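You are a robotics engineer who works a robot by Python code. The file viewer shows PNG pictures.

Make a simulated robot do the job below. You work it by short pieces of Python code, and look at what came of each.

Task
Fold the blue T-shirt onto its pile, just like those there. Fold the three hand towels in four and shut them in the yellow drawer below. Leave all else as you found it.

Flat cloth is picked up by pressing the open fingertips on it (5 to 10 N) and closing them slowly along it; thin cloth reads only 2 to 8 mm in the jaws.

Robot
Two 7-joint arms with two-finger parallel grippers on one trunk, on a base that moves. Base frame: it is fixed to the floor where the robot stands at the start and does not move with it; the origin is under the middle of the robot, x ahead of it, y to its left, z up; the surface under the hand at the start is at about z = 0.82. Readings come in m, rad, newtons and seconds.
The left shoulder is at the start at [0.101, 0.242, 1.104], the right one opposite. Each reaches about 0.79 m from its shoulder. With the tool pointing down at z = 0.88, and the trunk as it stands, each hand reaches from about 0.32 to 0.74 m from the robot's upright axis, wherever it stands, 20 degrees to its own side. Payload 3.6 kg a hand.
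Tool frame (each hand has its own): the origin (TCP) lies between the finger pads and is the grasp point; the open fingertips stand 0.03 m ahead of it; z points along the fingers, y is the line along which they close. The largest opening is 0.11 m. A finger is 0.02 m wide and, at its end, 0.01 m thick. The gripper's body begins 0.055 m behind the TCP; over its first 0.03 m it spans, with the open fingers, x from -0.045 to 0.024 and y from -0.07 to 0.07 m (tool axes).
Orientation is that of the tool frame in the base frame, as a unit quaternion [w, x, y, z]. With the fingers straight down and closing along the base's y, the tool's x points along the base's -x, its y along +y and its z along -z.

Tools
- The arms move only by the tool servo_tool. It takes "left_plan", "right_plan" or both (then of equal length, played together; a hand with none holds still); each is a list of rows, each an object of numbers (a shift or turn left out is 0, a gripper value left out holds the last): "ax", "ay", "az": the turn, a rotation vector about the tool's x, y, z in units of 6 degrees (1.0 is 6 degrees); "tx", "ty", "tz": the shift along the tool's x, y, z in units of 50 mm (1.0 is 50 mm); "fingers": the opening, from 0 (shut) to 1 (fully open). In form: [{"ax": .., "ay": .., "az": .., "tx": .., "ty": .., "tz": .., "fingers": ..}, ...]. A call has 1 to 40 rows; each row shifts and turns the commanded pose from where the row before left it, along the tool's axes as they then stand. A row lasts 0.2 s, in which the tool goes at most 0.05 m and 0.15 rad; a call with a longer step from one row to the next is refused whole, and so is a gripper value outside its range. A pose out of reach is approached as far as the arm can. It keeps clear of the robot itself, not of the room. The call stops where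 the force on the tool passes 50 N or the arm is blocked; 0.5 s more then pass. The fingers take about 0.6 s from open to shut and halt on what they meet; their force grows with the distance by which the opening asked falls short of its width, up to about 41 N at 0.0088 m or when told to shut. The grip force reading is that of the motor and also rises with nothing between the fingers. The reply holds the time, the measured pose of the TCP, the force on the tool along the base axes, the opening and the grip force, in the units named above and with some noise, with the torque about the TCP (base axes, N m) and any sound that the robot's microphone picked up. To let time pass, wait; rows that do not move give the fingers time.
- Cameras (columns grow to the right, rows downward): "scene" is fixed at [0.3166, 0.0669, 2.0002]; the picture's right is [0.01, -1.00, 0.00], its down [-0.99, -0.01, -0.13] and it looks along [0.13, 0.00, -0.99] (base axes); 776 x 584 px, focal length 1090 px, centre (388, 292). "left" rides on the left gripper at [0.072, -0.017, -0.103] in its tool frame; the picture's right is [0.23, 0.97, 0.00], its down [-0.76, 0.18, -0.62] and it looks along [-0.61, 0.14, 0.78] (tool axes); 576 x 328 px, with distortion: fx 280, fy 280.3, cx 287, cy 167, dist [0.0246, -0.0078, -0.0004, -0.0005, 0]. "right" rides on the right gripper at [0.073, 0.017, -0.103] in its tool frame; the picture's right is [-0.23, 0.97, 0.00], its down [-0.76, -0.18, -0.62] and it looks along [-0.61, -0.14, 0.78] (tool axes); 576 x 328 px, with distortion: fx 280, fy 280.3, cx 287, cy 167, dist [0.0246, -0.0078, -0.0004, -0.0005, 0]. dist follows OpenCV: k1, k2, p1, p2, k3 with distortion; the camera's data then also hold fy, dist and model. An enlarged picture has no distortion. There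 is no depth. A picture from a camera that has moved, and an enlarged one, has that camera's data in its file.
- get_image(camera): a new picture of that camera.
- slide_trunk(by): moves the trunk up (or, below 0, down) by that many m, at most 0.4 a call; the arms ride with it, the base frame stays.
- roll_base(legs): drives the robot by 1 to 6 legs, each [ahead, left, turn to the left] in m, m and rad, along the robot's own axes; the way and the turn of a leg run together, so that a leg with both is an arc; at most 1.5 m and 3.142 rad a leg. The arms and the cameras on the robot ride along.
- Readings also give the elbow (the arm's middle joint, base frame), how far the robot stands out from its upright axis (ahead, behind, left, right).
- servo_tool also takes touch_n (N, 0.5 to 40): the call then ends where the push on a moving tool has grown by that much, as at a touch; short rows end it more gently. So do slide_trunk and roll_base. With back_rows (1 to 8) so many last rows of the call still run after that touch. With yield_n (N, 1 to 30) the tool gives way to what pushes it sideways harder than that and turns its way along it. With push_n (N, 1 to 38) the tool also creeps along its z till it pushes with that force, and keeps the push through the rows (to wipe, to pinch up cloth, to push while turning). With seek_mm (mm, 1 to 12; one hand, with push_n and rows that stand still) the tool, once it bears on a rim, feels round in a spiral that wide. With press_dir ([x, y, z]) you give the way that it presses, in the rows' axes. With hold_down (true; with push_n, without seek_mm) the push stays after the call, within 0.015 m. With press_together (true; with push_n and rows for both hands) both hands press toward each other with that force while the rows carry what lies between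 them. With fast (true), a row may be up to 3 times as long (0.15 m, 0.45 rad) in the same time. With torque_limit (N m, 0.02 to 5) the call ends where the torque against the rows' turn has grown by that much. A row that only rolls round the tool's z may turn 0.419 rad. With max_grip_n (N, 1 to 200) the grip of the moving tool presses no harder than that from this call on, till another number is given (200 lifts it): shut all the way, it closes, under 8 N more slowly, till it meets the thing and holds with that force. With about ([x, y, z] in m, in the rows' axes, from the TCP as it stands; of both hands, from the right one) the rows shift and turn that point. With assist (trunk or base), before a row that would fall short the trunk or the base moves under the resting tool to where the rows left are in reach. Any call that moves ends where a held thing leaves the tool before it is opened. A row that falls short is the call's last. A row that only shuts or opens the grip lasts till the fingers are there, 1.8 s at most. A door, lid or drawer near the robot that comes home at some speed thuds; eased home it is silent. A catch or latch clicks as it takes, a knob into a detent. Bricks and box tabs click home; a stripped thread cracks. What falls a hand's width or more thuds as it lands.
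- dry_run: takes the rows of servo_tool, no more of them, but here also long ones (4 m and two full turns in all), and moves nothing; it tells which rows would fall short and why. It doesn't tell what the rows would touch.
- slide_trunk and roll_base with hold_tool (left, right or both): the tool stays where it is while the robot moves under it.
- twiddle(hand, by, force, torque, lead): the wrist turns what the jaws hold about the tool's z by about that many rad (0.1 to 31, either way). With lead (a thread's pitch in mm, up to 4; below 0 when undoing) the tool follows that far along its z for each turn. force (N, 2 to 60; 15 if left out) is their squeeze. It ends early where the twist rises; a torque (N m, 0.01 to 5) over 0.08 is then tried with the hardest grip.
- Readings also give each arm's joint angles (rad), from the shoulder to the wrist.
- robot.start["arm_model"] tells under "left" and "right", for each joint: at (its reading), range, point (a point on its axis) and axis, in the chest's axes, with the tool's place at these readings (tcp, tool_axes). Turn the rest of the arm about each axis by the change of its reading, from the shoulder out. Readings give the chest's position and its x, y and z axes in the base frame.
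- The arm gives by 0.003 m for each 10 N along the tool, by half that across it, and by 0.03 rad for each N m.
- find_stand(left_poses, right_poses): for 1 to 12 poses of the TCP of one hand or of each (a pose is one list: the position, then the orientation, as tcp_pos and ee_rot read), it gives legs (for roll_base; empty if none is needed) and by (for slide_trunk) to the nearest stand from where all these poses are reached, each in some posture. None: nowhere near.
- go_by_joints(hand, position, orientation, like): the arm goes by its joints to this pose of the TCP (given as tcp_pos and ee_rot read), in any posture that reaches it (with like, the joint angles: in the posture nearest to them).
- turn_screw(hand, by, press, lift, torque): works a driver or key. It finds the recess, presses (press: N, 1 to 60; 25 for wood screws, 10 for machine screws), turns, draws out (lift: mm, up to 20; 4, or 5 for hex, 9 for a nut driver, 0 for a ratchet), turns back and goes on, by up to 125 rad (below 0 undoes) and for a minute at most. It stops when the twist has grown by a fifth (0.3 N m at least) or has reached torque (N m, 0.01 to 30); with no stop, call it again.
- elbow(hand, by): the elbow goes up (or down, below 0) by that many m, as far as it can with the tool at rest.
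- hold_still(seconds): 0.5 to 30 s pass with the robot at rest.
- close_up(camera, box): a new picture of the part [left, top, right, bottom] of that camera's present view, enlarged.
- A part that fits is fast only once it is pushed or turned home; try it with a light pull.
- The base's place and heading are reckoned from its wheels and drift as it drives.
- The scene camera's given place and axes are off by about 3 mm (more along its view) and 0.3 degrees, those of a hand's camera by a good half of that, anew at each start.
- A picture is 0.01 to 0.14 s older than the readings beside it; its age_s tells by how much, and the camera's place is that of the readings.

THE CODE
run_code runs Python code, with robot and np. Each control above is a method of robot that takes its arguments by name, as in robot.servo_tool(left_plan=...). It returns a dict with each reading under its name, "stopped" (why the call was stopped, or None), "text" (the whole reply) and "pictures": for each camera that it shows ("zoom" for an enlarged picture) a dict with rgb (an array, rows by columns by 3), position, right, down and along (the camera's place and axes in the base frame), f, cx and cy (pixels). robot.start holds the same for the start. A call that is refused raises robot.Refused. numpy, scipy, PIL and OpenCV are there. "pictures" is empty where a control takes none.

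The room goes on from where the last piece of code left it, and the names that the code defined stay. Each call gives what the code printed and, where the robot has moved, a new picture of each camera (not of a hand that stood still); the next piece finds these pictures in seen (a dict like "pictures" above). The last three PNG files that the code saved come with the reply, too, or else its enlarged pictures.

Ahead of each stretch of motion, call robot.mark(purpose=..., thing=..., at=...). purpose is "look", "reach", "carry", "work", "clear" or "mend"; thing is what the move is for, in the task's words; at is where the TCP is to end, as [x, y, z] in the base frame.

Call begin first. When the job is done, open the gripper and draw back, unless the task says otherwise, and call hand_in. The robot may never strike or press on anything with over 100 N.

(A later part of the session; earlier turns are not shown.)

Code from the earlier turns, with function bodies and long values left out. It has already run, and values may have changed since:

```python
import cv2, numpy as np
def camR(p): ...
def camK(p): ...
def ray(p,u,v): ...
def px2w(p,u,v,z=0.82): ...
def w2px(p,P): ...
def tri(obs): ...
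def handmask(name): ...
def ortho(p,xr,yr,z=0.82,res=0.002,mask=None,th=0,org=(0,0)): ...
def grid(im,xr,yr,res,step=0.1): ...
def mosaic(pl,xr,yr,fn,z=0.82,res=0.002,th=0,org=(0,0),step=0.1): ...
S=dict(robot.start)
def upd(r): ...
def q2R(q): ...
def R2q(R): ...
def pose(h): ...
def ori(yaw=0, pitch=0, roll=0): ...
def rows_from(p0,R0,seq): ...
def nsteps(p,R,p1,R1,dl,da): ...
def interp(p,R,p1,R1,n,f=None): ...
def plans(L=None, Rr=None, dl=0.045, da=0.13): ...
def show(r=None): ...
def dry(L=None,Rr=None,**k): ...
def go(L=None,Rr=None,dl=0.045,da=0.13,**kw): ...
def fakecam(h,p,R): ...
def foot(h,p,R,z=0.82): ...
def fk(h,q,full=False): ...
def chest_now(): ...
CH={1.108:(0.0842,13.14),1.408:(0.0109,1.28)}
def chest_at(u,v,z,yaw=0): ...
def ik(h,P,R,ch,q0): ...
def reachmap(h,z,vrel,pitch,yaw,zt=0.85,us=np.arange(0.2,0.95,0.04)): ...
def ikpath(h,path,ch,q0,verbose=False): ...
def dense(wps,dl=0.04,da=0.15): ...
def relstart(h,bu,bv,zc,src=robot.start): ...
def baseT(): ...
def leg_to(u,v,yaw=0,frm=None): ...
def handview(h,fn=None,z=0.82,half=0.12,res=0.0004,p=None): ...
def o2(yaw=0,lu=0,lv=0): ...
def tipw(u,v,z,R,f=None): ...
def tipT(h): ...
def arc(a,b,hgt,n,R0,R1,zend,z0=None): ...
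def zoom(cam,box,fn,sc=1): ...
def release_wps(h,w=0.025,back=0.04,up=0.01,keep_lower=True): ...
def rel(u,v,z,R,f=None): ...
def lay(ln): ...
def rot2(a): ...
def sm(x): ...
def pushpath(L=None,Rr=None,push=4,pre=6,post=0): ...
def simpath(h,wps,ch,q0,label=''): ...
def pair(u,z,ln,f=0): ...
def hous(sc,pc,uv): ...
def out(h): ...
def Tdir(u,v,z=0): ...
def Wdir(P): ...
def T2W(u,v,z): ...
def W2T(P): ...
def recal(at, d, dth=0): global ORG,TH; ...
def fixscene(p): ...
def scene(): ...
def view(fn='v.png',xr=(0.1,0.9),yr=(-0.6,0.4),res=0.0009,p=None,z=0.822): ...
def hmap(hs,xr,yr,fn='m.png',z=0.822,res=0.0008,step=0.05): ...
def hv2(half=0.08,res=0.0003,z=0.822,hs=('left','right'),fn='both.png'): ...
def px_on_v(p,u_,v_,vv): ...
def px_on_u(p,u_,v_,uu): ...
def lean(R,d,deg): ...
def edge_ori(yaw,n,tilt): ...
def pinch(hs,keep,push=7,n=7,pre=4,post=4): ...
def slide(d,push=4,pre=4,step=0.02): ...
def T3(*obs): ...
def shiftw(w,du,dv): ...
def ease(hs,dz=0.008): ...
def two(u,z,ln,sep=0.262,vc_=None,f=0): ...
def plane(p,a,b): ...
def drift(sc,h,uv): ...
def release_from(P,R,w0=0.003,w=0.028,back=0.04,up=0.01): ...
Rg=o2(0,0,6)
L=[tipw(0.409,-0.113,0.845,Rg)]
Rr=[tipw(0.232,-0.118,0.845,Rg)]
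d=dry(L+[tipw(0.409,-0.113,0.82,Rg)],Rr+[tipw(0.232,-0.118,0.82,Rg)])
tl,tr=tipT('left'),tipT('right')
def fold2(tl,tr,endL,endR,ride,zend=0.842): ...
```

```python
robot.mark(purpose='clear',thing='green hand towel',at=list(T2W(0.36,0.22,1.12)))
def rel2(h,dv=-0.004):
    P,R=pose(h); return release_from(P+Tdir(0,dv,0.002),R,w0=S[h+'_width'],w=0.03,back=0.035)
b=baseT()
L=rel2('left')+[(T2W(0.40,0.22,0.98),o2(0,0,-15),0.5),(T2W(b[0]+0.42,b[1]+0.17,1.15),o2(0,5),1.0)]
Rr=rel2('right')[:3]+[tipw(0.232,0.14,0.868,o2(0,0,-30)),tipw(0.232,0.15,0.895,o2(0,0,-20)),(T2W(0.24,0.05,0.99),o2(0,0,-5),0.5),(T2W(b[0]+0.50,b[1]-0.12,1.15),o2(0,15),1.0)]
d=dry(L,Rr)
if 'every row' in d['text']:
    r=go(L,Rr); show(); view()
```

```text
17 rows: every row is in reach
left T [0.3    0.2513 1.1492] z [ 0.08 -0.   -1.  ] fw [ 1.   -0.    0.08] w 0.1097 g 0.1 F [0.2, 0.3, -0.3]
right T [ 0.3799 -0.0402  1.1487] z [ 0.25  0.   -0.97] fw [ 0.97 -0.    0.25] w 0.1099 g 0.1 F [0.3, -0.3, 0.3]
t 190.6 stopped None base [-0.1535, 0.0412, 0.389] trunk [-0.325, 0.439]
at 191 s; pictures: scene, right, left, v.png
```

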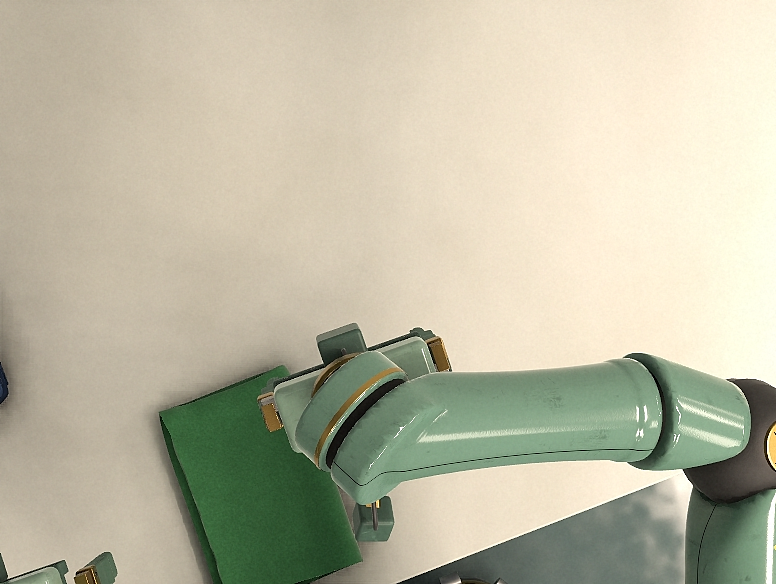

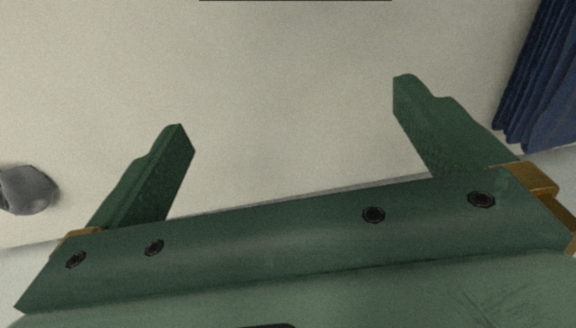

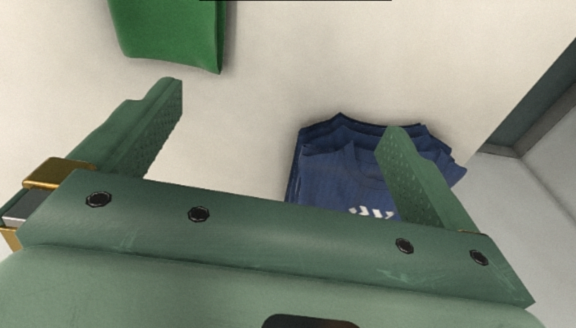

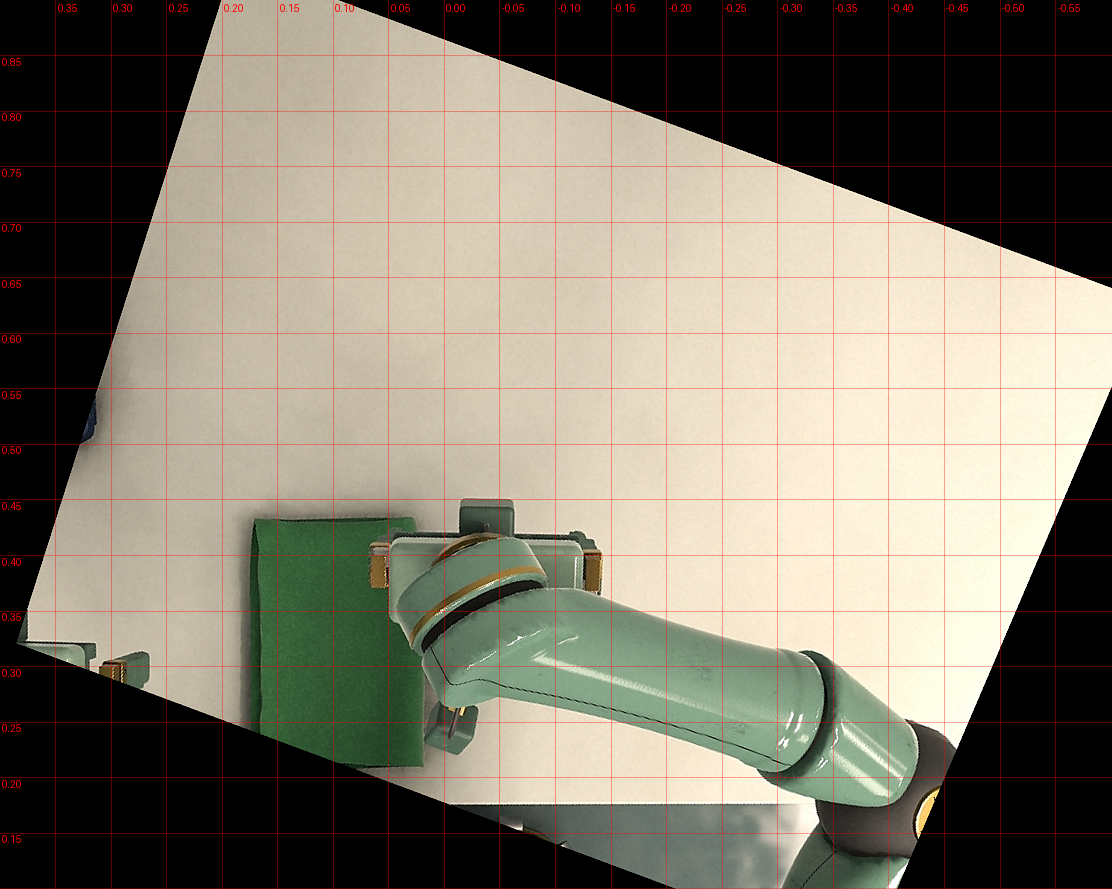

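```python
robot.mark(purpose='reach',thing='grey hand towel',at=list(T2W(0.70,-0.76,0.88)))
r=upd(robot.roll_base(legs=[leg_to(-0.06,-0.68,0)])); print(baseT())
P5={h:robot.get_image(camera=h)['pictures'][h] for h in('left','right')}
r=upd(robot.slide_trunk(by=-0.08)); show(); print(W2T(S['chest position'])-[baseT()[0],0,0],np.degrees(np.arcsin(-S['chest axes'][0][2])))
hmap([('left',P5['left']),('right',P5['right'])],(0.3,0.98),(-1.25,-0.45),res=0.0007)
zoom('right',[170,20,400,190],'z1.png',1.6)
```

```text
[-0.0607 -0.6818  1.0329]
left T [ 0.3634 -0.509   1.07  ] z [ 0.09 -0.01 -1.  ] fw [1.   0.   0.09] w 0.1097 g 0.1 F [0.3, 0.3, -0.3]
right T [ 0.445  -0.8006  1.0703] z [ 0.25 -0.   -0.97] fw [0.97 0.   0.25] w 0.1099 g 0.1 F [0.4, 0.1, 0.6]
t 196.7 stopped None base [0.1877, -0.6438, 0.402] trunk [-0.243, 0.52]
[ 0.0783 -0.6814  1.1285] 11.794377881198061
at 197 s; pictures: scene, right, left, m.png, z1.png
```

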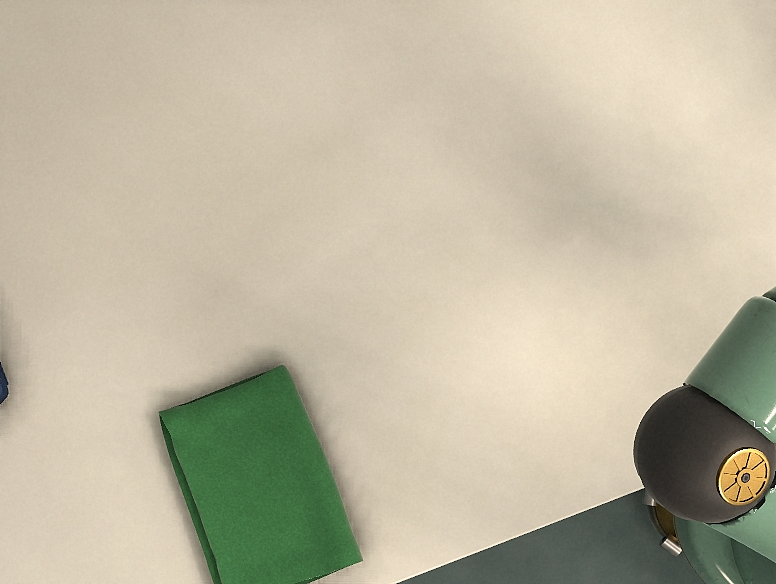

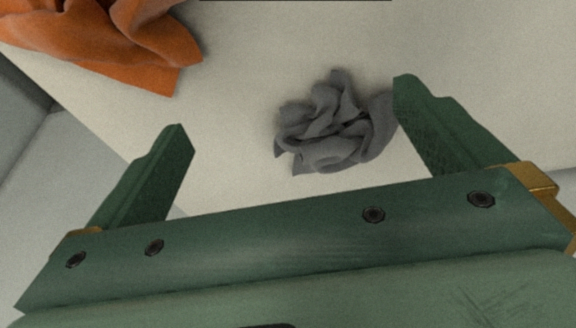

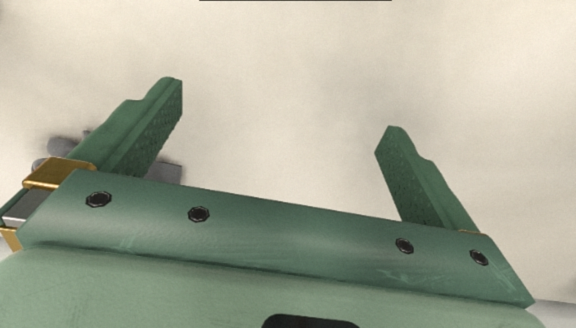

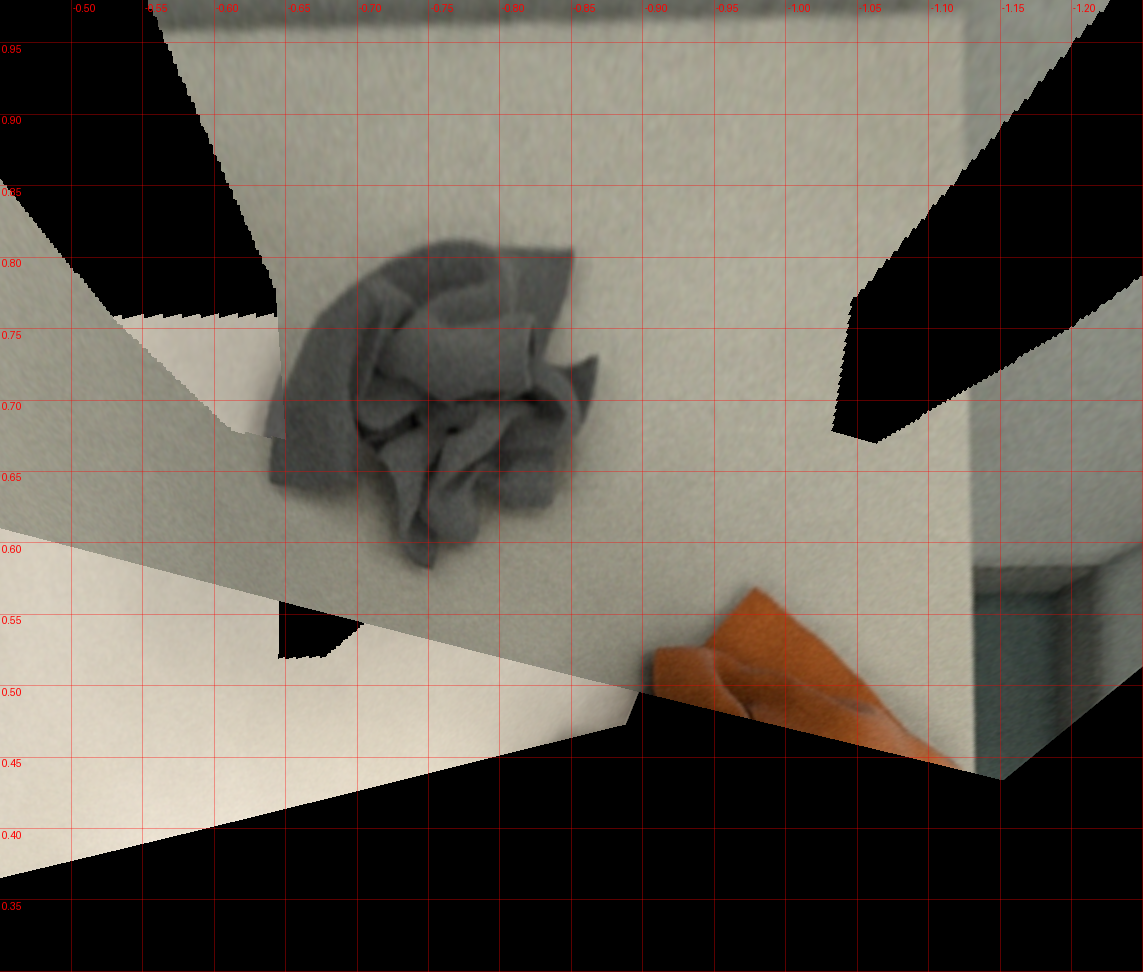

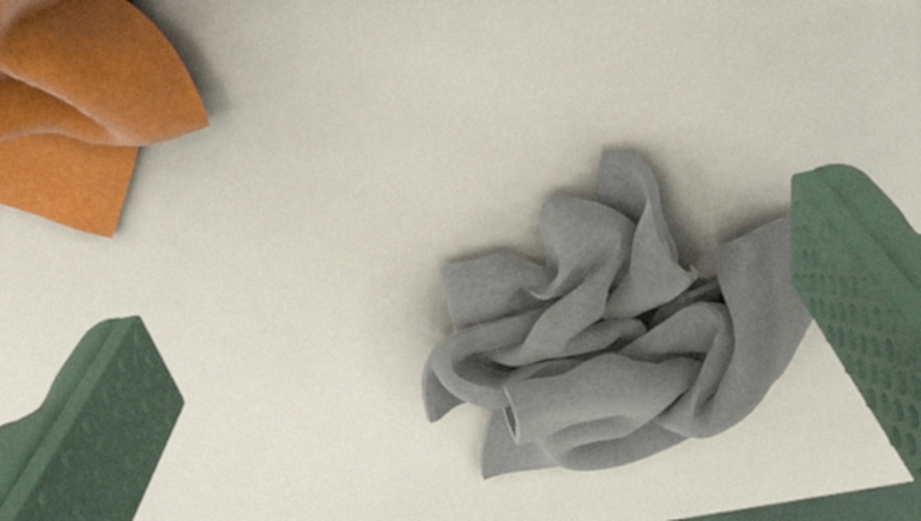

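```python
CH[1.128]=(0.078,11.8)
recal((0.7,-0.9),(-0.015,-0.015),0); print(baseT())
Rp=o2(0,42)
Rr=[tipw(0.66,-0.775,0.94,o2(0,35),0.6),tipw(0.725,-0.772,0.895,Rp,0.6),tipw(0.732,-0.772,0.85,Rp,0.6)]
d=dry(None,Rr+[tipw(0.732,-0.772,0.83,Rp),tipw(0.48,-0.772,0.83,Rp)])
if 'every row' in d['text']:
    r=go(None,Rr,dl=0.035); show()
```

```text
[-0.0757 -0.6966  1.0329]
17 rows: every row is in reach
left T [ 0.3494 -0.5237  1.0696] z [ 0.09 -0.   -1.  ] fw [1.   0.   0.09] w 0.1097 g 0.1 F [0.3, 0.4, -0.4]
right T [ 0.7139 -0.7727  0.8727] z [ 0.67  0.   -0.74] fw [ 0.74 -0.    0.67] w 0.0662 g 0.1 F [0.4, 0.4, 0.6]
t 200.2 stopped None base [0.1877, -0.6438, 0.402] trunk [-0.243, 0.52]
at 200 s; pictures: scene, right
```

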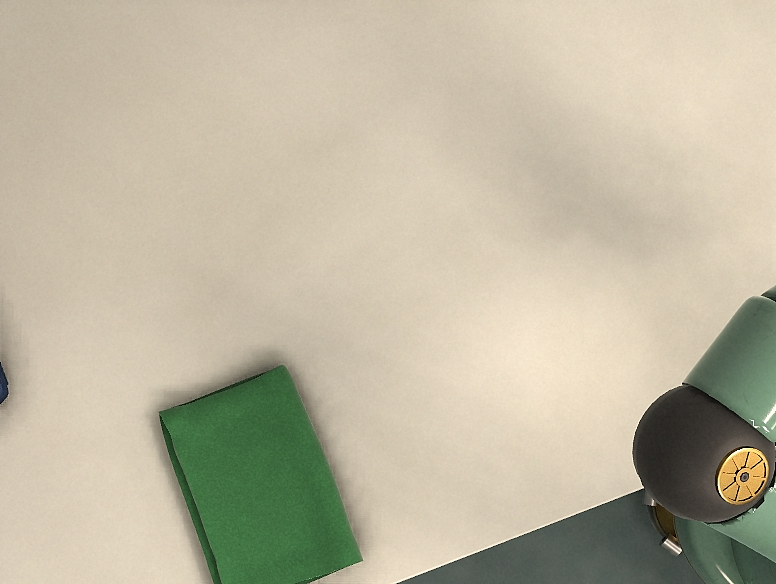

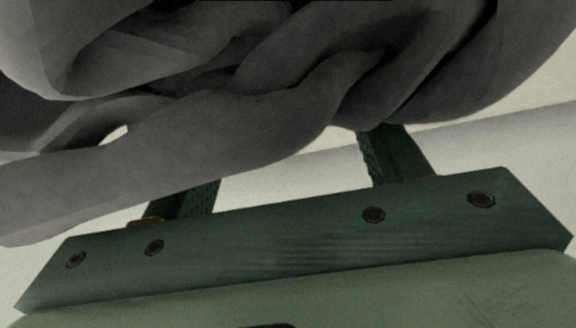

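```python
robot.mark(purpose='work',thing='grey hand towel, slide it nearer',at=list(T2W(0.445,-0.672,0.86)))
P,R=pose('right'); dn=R.inv().apply([0,0,-1.]); t=R.inv().apply(Tdir(-0.27,0.10))/0.05
n=13; wts=np.ones(n); wts[0]=wts[-1]=0.5; wts/=wts.sum()
rows=[dict(tz=0.0) for _ in range(5)]+[dict(tx=float(t[0]*w),ty=float(t[1]*w),tz=float(t[2]*w)) for w in wts]
r=upd(robot.servo_tool(right_plan=rows,push_n=3,press_dir=[float(x) for x in dn])); show(); print(tipT('right'))
```

```text
left T [ 0.3494 -0.524   1.0697] z [ 0.09 -0.   -1.  ] fw [1.   0.   0.09] w 0.1097 g 0.1 F [0.3, 0.4, -0.3]
right T [ 0.4441 -0.6722  0.859 ] z [ 0.67  0.01 -0.74] fw [ 0.74 -0.    0.67] w 0.0662 g 0.0 F [1.2, 0.2, 1.3]
t 204.3 stopped None base [0.1877, -0.6438, 0.402] trunk [-0.243, 0.52]
[ 0.4642 -0.672   0.8367]
at 204 s; pictures: scene, right
```

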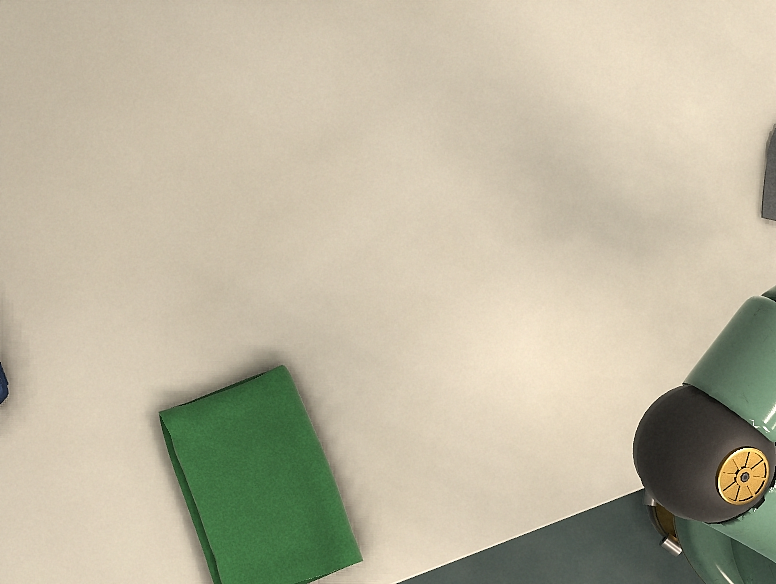

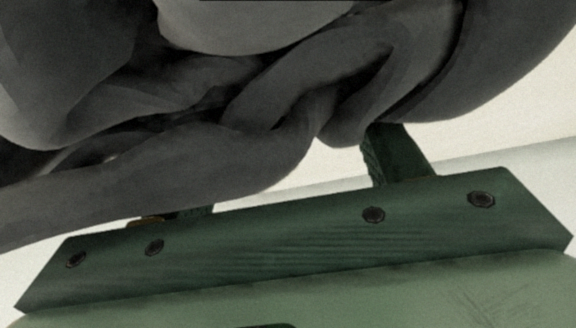

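```python
robot.mark(purpose='reach',thing='grey hand towel, two corners',at=list(T2W(0.53,-0.76,0.86)))
t=tipT('right')
Rr=[tipw(t[0]-0.01,t[1],0.90,o2(0,38)),tipw(0.49,-0.74,0.95,o2(45,15),0.33),tipw(0.52,-0.79,0.95,o2(90,0),0.33)]
L=[(None,None),tipw(0.37,-0.51,0.99,o2(0,2),0.33),tipw(0.38,-0.52,0.95,o2(0,0),0.33)]
d=dry(L,Rr)
if 'every row' in d['text']:
    r=go(L,Rr); show(); hv2(half=0.14,res=0.0005,z=0.824)
```

```text
16 rows: every row is in reach
left T [ 0.3795 -0.5199  0.9798] z [-0.01 -0.   -1.  ] fw [ 1.    0.   -0.01] w 0.0368 g 0.1 F [0.1, 0.1, 0.1]
right T [ 0.5194 -0.7903  0.9793] z [-0.   -0.01 -1.  ] fw [-0.    1.   -0.01] w 0.0361 g 0.0 F [0.2, 0.0, 0.2]
t 207.9 stopped None base [0.1877, -0.6438, 0.402] trunk [-0.243, 0.52]
at 208 s; pictures: scene, right, left, both.png
```

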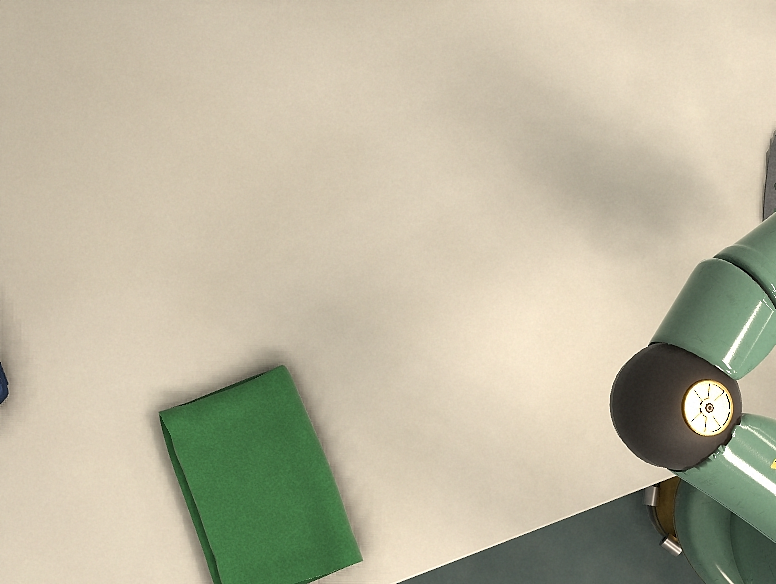

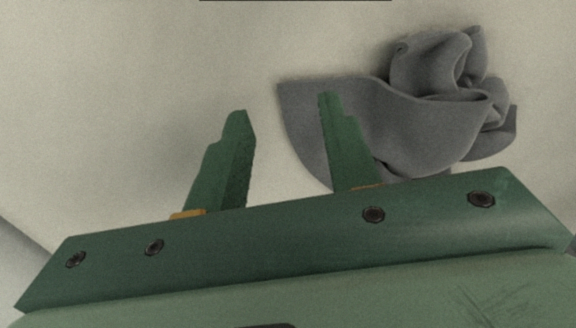

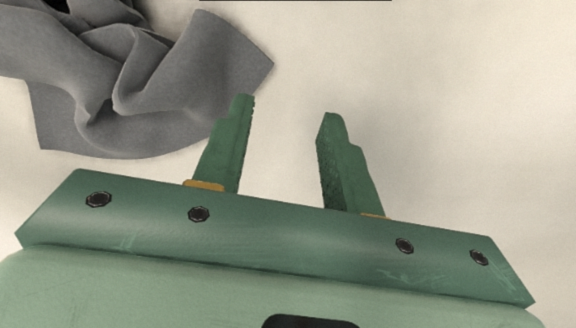

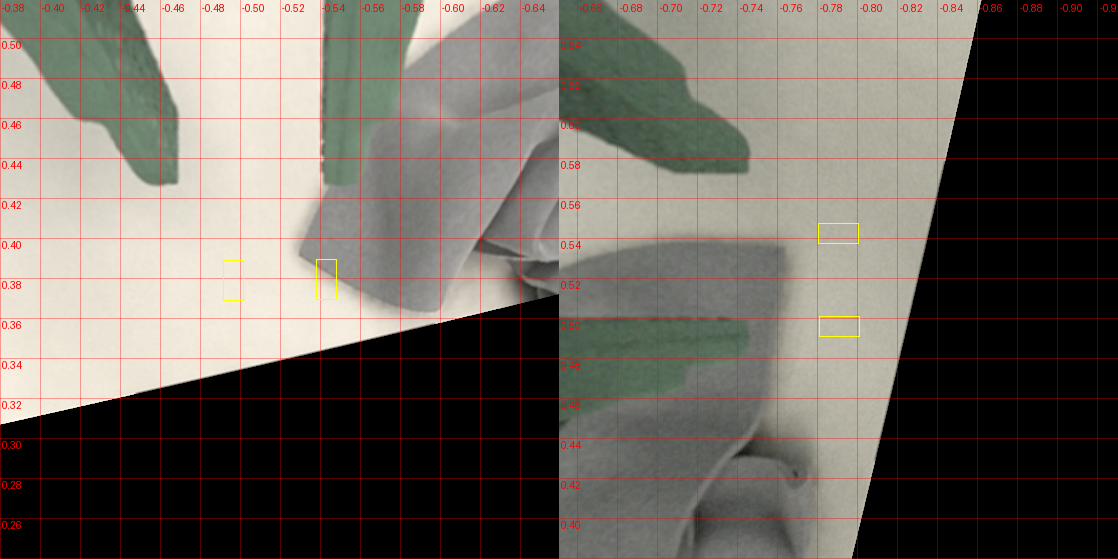

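```python
n1=np.array([0.37,0.93]); n2=np.array([1.0,-0.03])
R1=edge_ori(-22,n1,4); R2=edge_ori(88,n2,4)
c1=np.array([0.408,-0.535])-0.009*n1; c2=np.array([0.537,-0.748])-0.010*n2
L=[tipw(*c1,0.855,R1)]; Rr=[tipw(*c2,0.855,R2)]
d=dry(L+[tipw(*c1,0.82,R1)],Rr+[tipw(*c2,0.82,R2)])
if 'every row' in d['text']:
    r=go(L,Rr); show(); hv2(z=0.824)
```

```text
5 rows: every row is in reach
left T [ 0.4057 -0.5415  0.8849] z [-0.02 -0.06 -1.  ] fw [ 0.93 -0.38  0.  ] w 0.0368 g 0.1 F [0.3, 0.5, 0.2]
right T [ 0.5302 -0.7477  0.8852] z [-0.07  0.   -1.  ] fw [0.04 1.   0.  ] w 0.0361 g 0.1 F [0.6, -0.3, 0.1]
t 209.1 stopped None base [0.1877, -0.6438, 0.402] trunk [-0.243, 0.52]
at 209 s; pictures: scene, right, left, both.png
```

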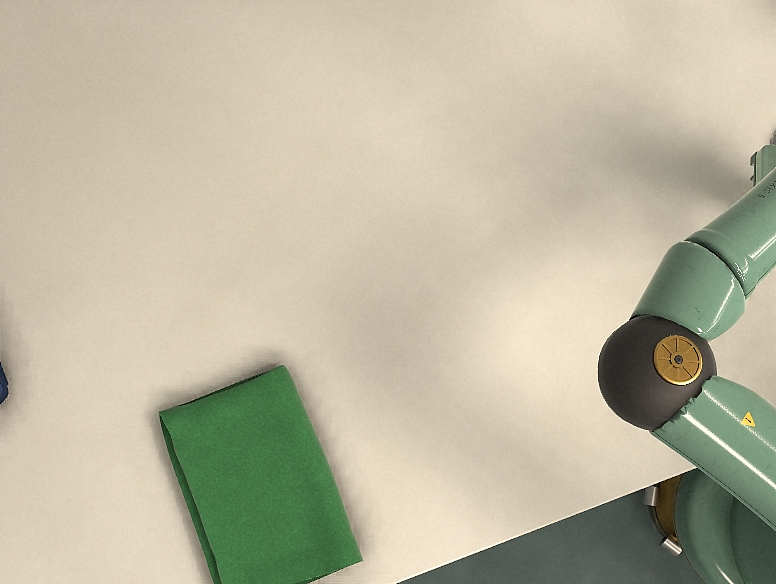

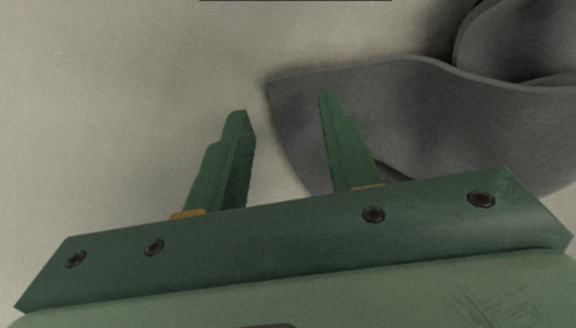

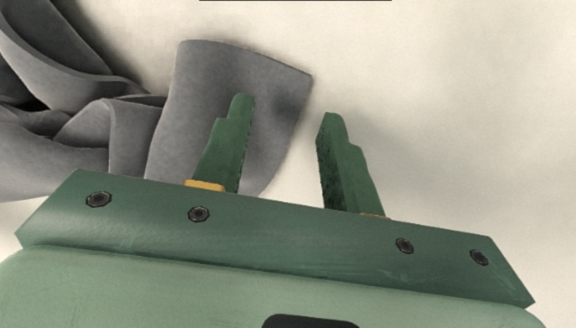

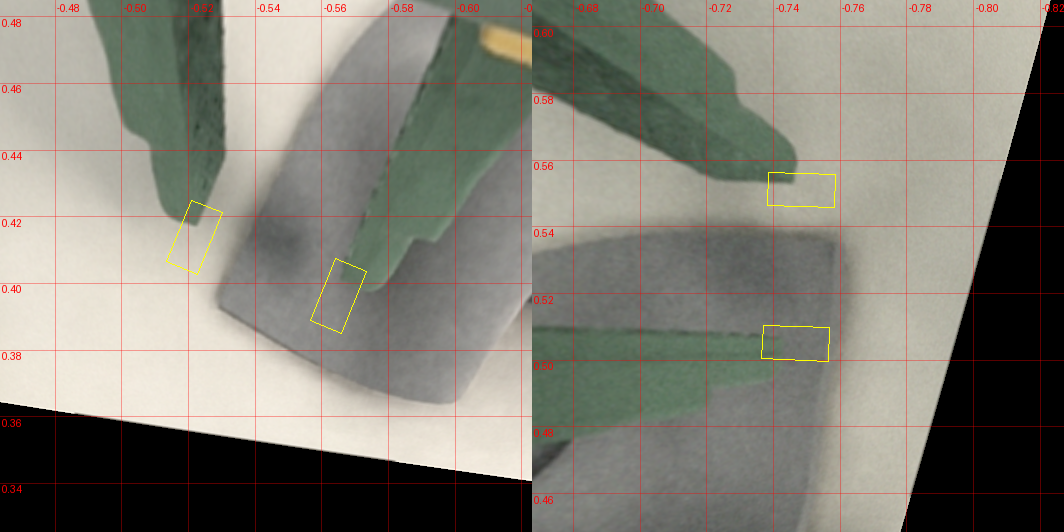

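```python
c1b=c1+0.002*n1; c2b=c2+np.array([-0.001,0.003])
r=go([tipw(*c1b,0.828,R1)],[tipw(*c2b,0.828,R2)])
r=pinch(['left','right'],{'left':-n1,'right':-n2}); show(); print(tipT('left'),tipT('right'))
r=ease(['left','right']); show()
zoom('left',[180,10,420,180],'z1.png',1.3); zoom('right',[170,10,410,180],'z2.png',1.3)
```

```text
left T [ 0.4005 -0.5534  0.8552] z [-0.02 -0.07 -1.  ] fw [ 0.93 -0.37  0.  ] w 0.0057 g 5.6 F [0.9, 1.8, 5.6]
right T [ 0.5126 -0.7435  0.8543] z [-0.06  0.   -1.  ] fw [0.03 1.   0.  ] w 0.0037 g 41.4 F [1.7, 1.6, 8.7]
t 213.0 stopped None base [0.1877, -0.6438, 0.402] trunk [-0.243, 0.52]
[ 0.3998 -0.5555  0.8253] [ 0.5106 -0.7434  0.8244]
left T [ 0.4006 -0.5537  0.8606] z [-0.03 -0.07 -1.  ] fw [ 0.93 -0.37  0.  ] w 0.0028 g 40.9 F [0.1, 0.3, -0.2]
right T [ 0.5124 -0.7437  0.8592] z [-0.07  0.   -1.  ] fw [0.03 1.   0.  ] w 0.0037 g 40.9 F [0.5, 0.2, 0.5]
t 214.0 stopped None base [0.1877, -0.6438, 0.402] trunk [-0.243, 0.52]
at 214 s; pictures: scene, right, left, z1.png, z2.png
```

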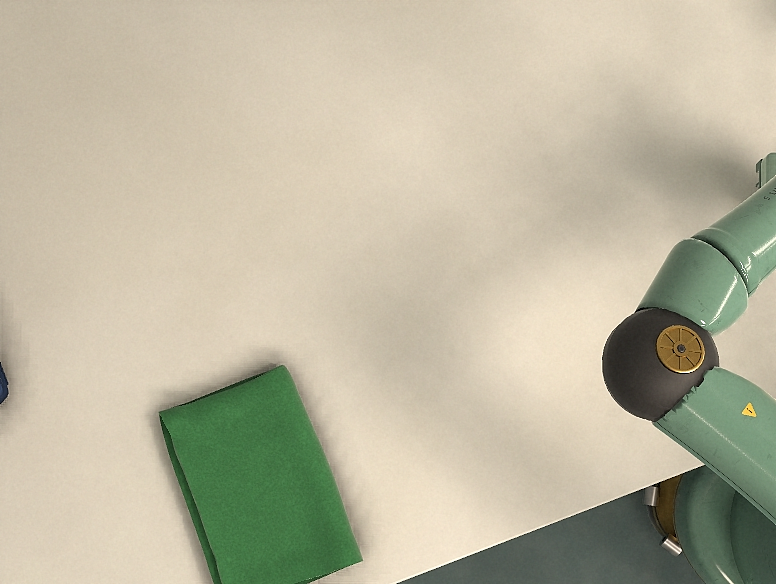

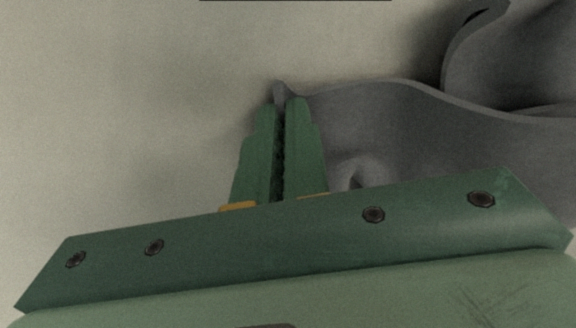

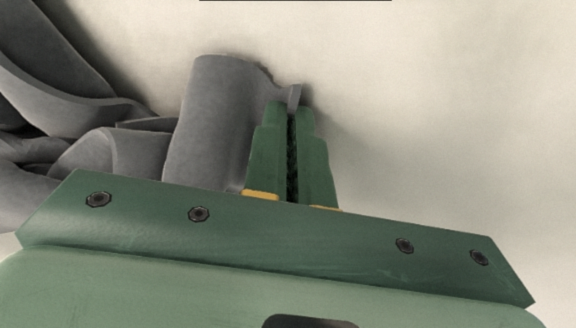

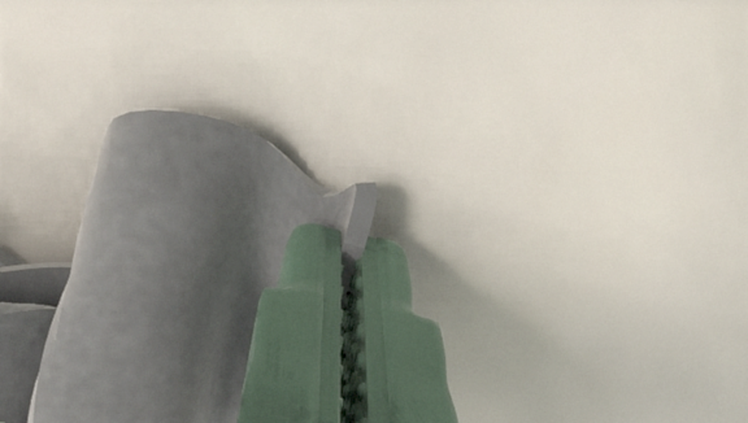

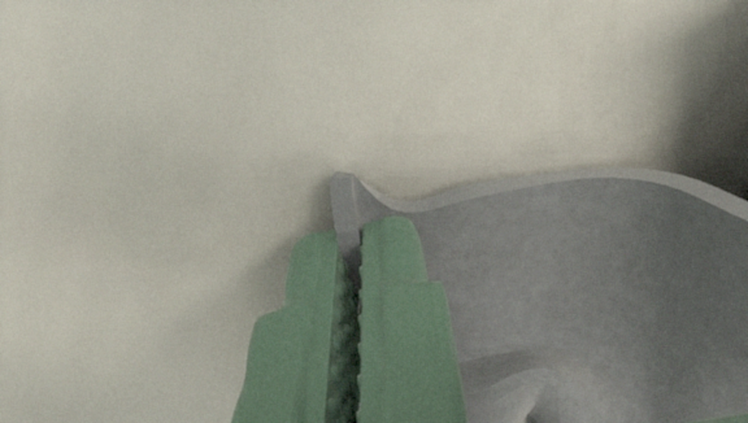

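```python
robot.mark(purpose='carry',thing='grey hand towel, hang it open and take it to the free table',at=list(T2W(0.39,-0.56,1.34)))
vc=-0.685
L=[tipw(0.41,-0.556,0.89,o2(-45,0),0)]; Rr=[tipw(0.50,-0.755,0.89,o2(90,0),0)]
for p in[(0.44,1.0,10,0.24,-0.675),(0.42,1.17,33,0.255),(0.41,1.32,50,0.258)]:
    a,b_=two(*p); L.append(a); Rr.append(b_)
d=dry(L,Rr)
if 'every row' in d['text']:
    r=go(L,Rr); show()
```

```text
19 rows: every row is in reach
left T [ 0.3847 -0.5591  1.3402] z [ 0.77 -0.   -0.64] fw [-0.01 -1.   -0.01] w 0.0025 g 41.6 F [1.6, -2.5, -0.3]
right T [ 0.385  -0.8135  1.3395] z [ 0.77 -0.   -0.64] fw [ 0.  1. -0.] w 0.003 g 40.5 F [-0.5, 3.2, 0.4]
t 218.3 stopped None base [0.1877, -0.6438, 0.402] trunk [-0.243, 0.52]
at 218 s; pictures: scene, right, left
```

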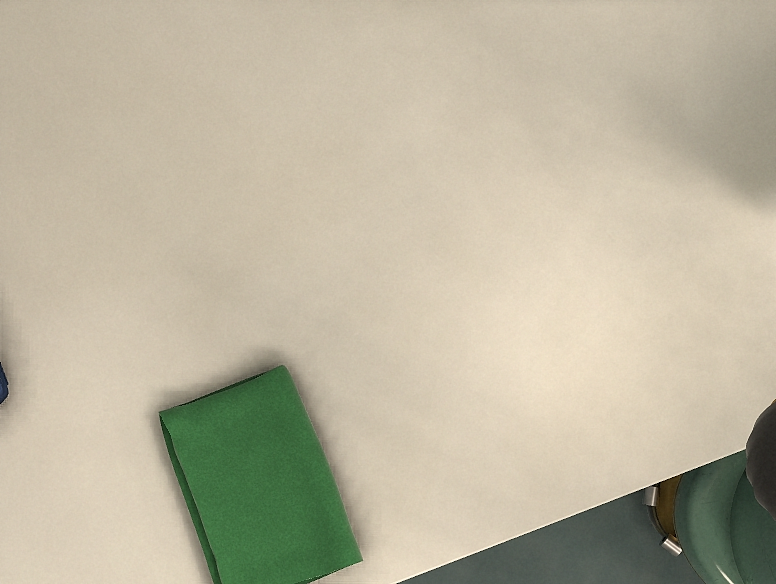

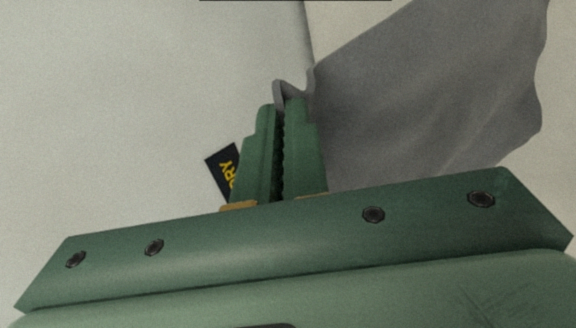

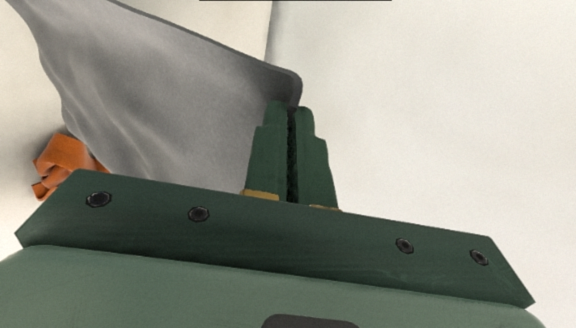

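```python
r=upd(robot.roll_base(legs=[leg_to(-0.21,-0.18,0)])); print(baseT(),tipT('left'),tipT('right')); show(); view()
```

```text
[-0.2025 -0.1733  0.4599] [ 0.2768 -0.0393  1.3207] [ 0.2744 -0.2933  1.3206]
left T [ 0.2539 -0.0392  1.34  ] z [ 0.77 -0.01 -0.64] fw [-0.01 -1.   -0.  ] w 0.0025 g 41.2 F [1.7, -2.0, -0.6]
right T [ 0.2515 -0.2931  1.3399] z [ 0.77 -0.01 -0.64] fw [ 0.01  1.   -0.  ] w 0.003 g 40.8 F [-0.4, 3.2, 0.1]
t 225.8 stopped None base [-0.1259, -0.2061, 0.392] trunk [-0.242, 0.521]
at 226 s; pictures: scene, right, left, v.png
```

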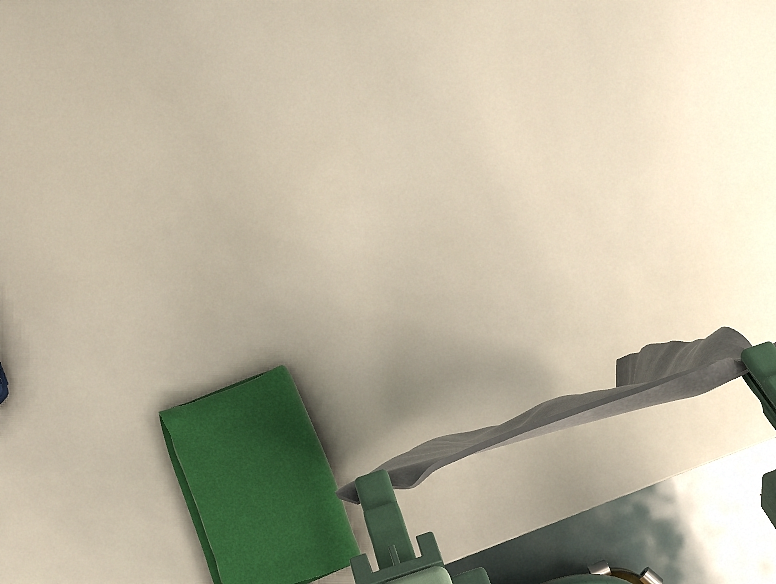

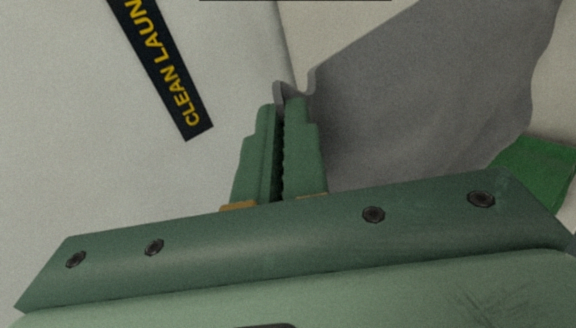

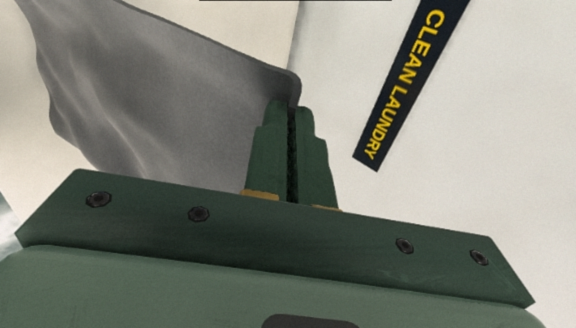

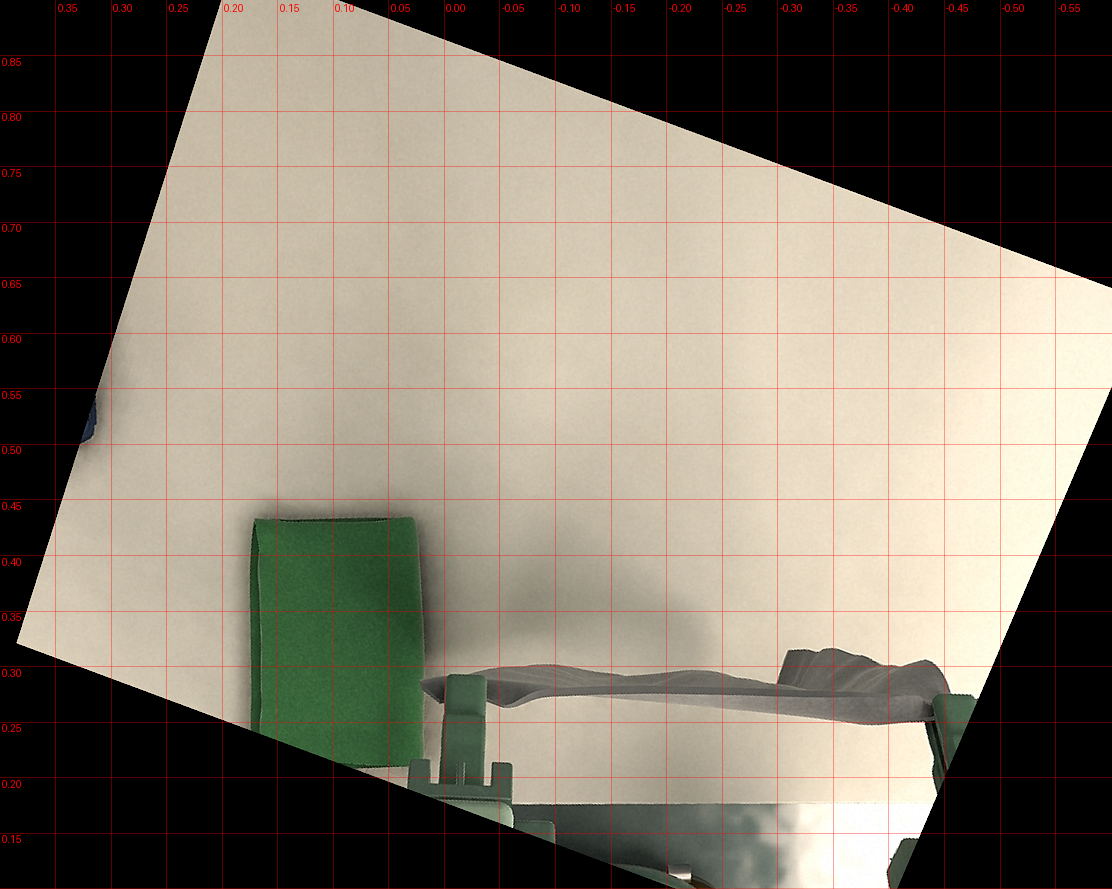

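```python
def drift_tip(sc,h,uv):
    sc=fixscene(sc); P,R=pose(h); y=R.apply([0,1,0]); y=y if y[2]>0 else -y
    c=P+R.apply([0,0,0.03])+y*(S[h+'_width']/2+0.01); d=(W2T(px2w(sc,*uv,c[2]))-W2T(c))[:2]
    print(h,'at',W2T(c)[:2].round(3),'scene-odo',d.round(4)); return W2T(c)[:2],d
a1,d1=drift_tip(seen['scene'],'left',(371,473)); a2,d2=drift_tip(seen['scene'],'right',(756,346))
recal((a1+a2)/2,(d1+d2)/2,0); print(baseT(),tipT('left'),tipT('right'))
vc=-0.178
path=[(0.20,1.30,40),(0.14,1.265,32),(0.14,1.205,25),(0.25,1.185,25),(0.38,1.12,28),(0.48,1.045,34),(0.55,0.98,40)]
W=[two(*p,sep=0.251) for p in path]; L=[w[0] for w in W]; Rr=[w[1] for w in W]
d=dry(L,Rr,dl=0.035)
if 'every row' in d['text'] and np.linalg.norm(d1-d2)<0.012:
    robot.mark(purpose='work',thing='grey hand towel, lay it flat',at=list(L[-1][0]))
    r=go(L,Rr,dl=0.035); show(); view()
```

```text
left at [ 0.284 -0.039] scene-odo [0.0203 0.0063]
right at [ 0.282 -0.293] scene-odo [0.0122 0.0108]
[-0.1863 -0.1648  0.4599] [ 0.2931 -0.0308  1.3207] [ 0.2907 -0.2848  1.3206]
23 rows: left hand would fall short: row 5 (row 5: joint 1, 5 at its end (1 is at the shoulder); short by 0.017 m and 0.035 rad; another posture of the arm reaches the last pose; with assist the robot looks for a place from which the rows are in reach)
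right hand would fall short: row 5 (row 5: joint 1, 5 at its end (1 is at the shoulder); short by 0.026 m and 0.052 rad; another posture of the arm reaches the last pose; with assist the robot looks for a place from which the rows are in reach)
at 228 s; pictures: scene
```

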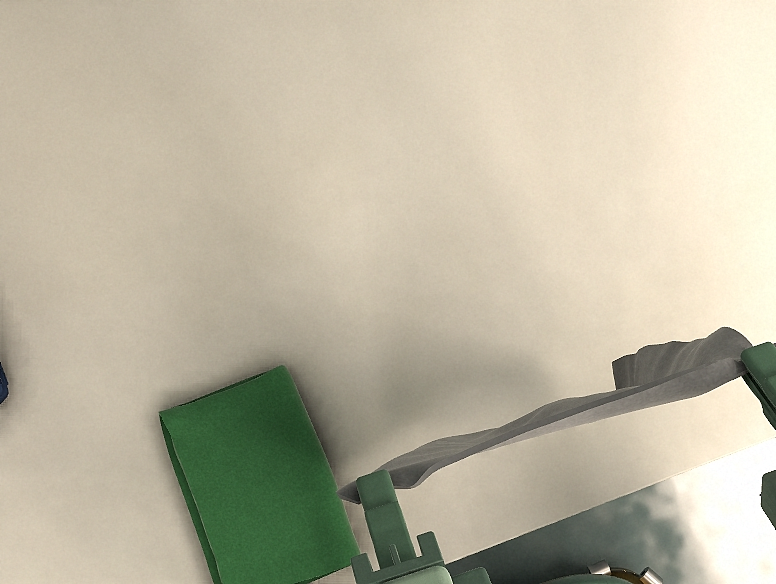

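```python
recal((0.29,-0.16),(0,0),-1.2); print(baseT())
def laypath(sep):
    for u0,l0,z0 in[(0.145,42,1.26),(0.15,36,1.255),(0.15,48,1.255),(0.155,30,1.245),(0.16,40,1.25)]:
        path=[(0.21,1.295,46),(u0,z0,l0),(u0,1.205,l0-10),(0.25,1.185,28),(0.38,1.12,28),(0.48,1.045,34),(0.55,0.98,40)]
        W=[two(*p,sep=sep) for p in path]; L=[w[0] for w in W]; Rr=[w[1] for w in W]
        d=dry(L,Rr,dl=0.035)
        if 'every row' in d['text']: print(u0,l0,z0); return L,Rr
    return None,None
L,Rr=laypath(0.251)
if L:
    robot.mark(purpose='work',thing='grey hand towel, lay it flat',at=list(L[-1][0]))
    r=go(L,Rr,dl=0.035); show(); view()
```

```text
[-0.1863 -0.1548 -0.7401]
24 rows: every row is in reach
0.145 42 1.26
left T [ 0.5307 -0.0522  1.0026] z [ 0.64  0.   -0.77] fw [ 0. -1. -0.] w 0.0025 g 41.1 F [0.7, 0.4, -0.6]
right T [ 0.5308 -0.3027  1.003 ] z [ 0.64 -0.   -0.77] fw [-0.    1.   -0.01] w 0.003 g 40.7 F [0.0, -0.1, 0.1]
t 233.3 stopped None base [-0.1258, -0.2064, 0.392] trunk [-0.242, 0.521]
at 234 s; pictures: scene, right, left, v.png
```

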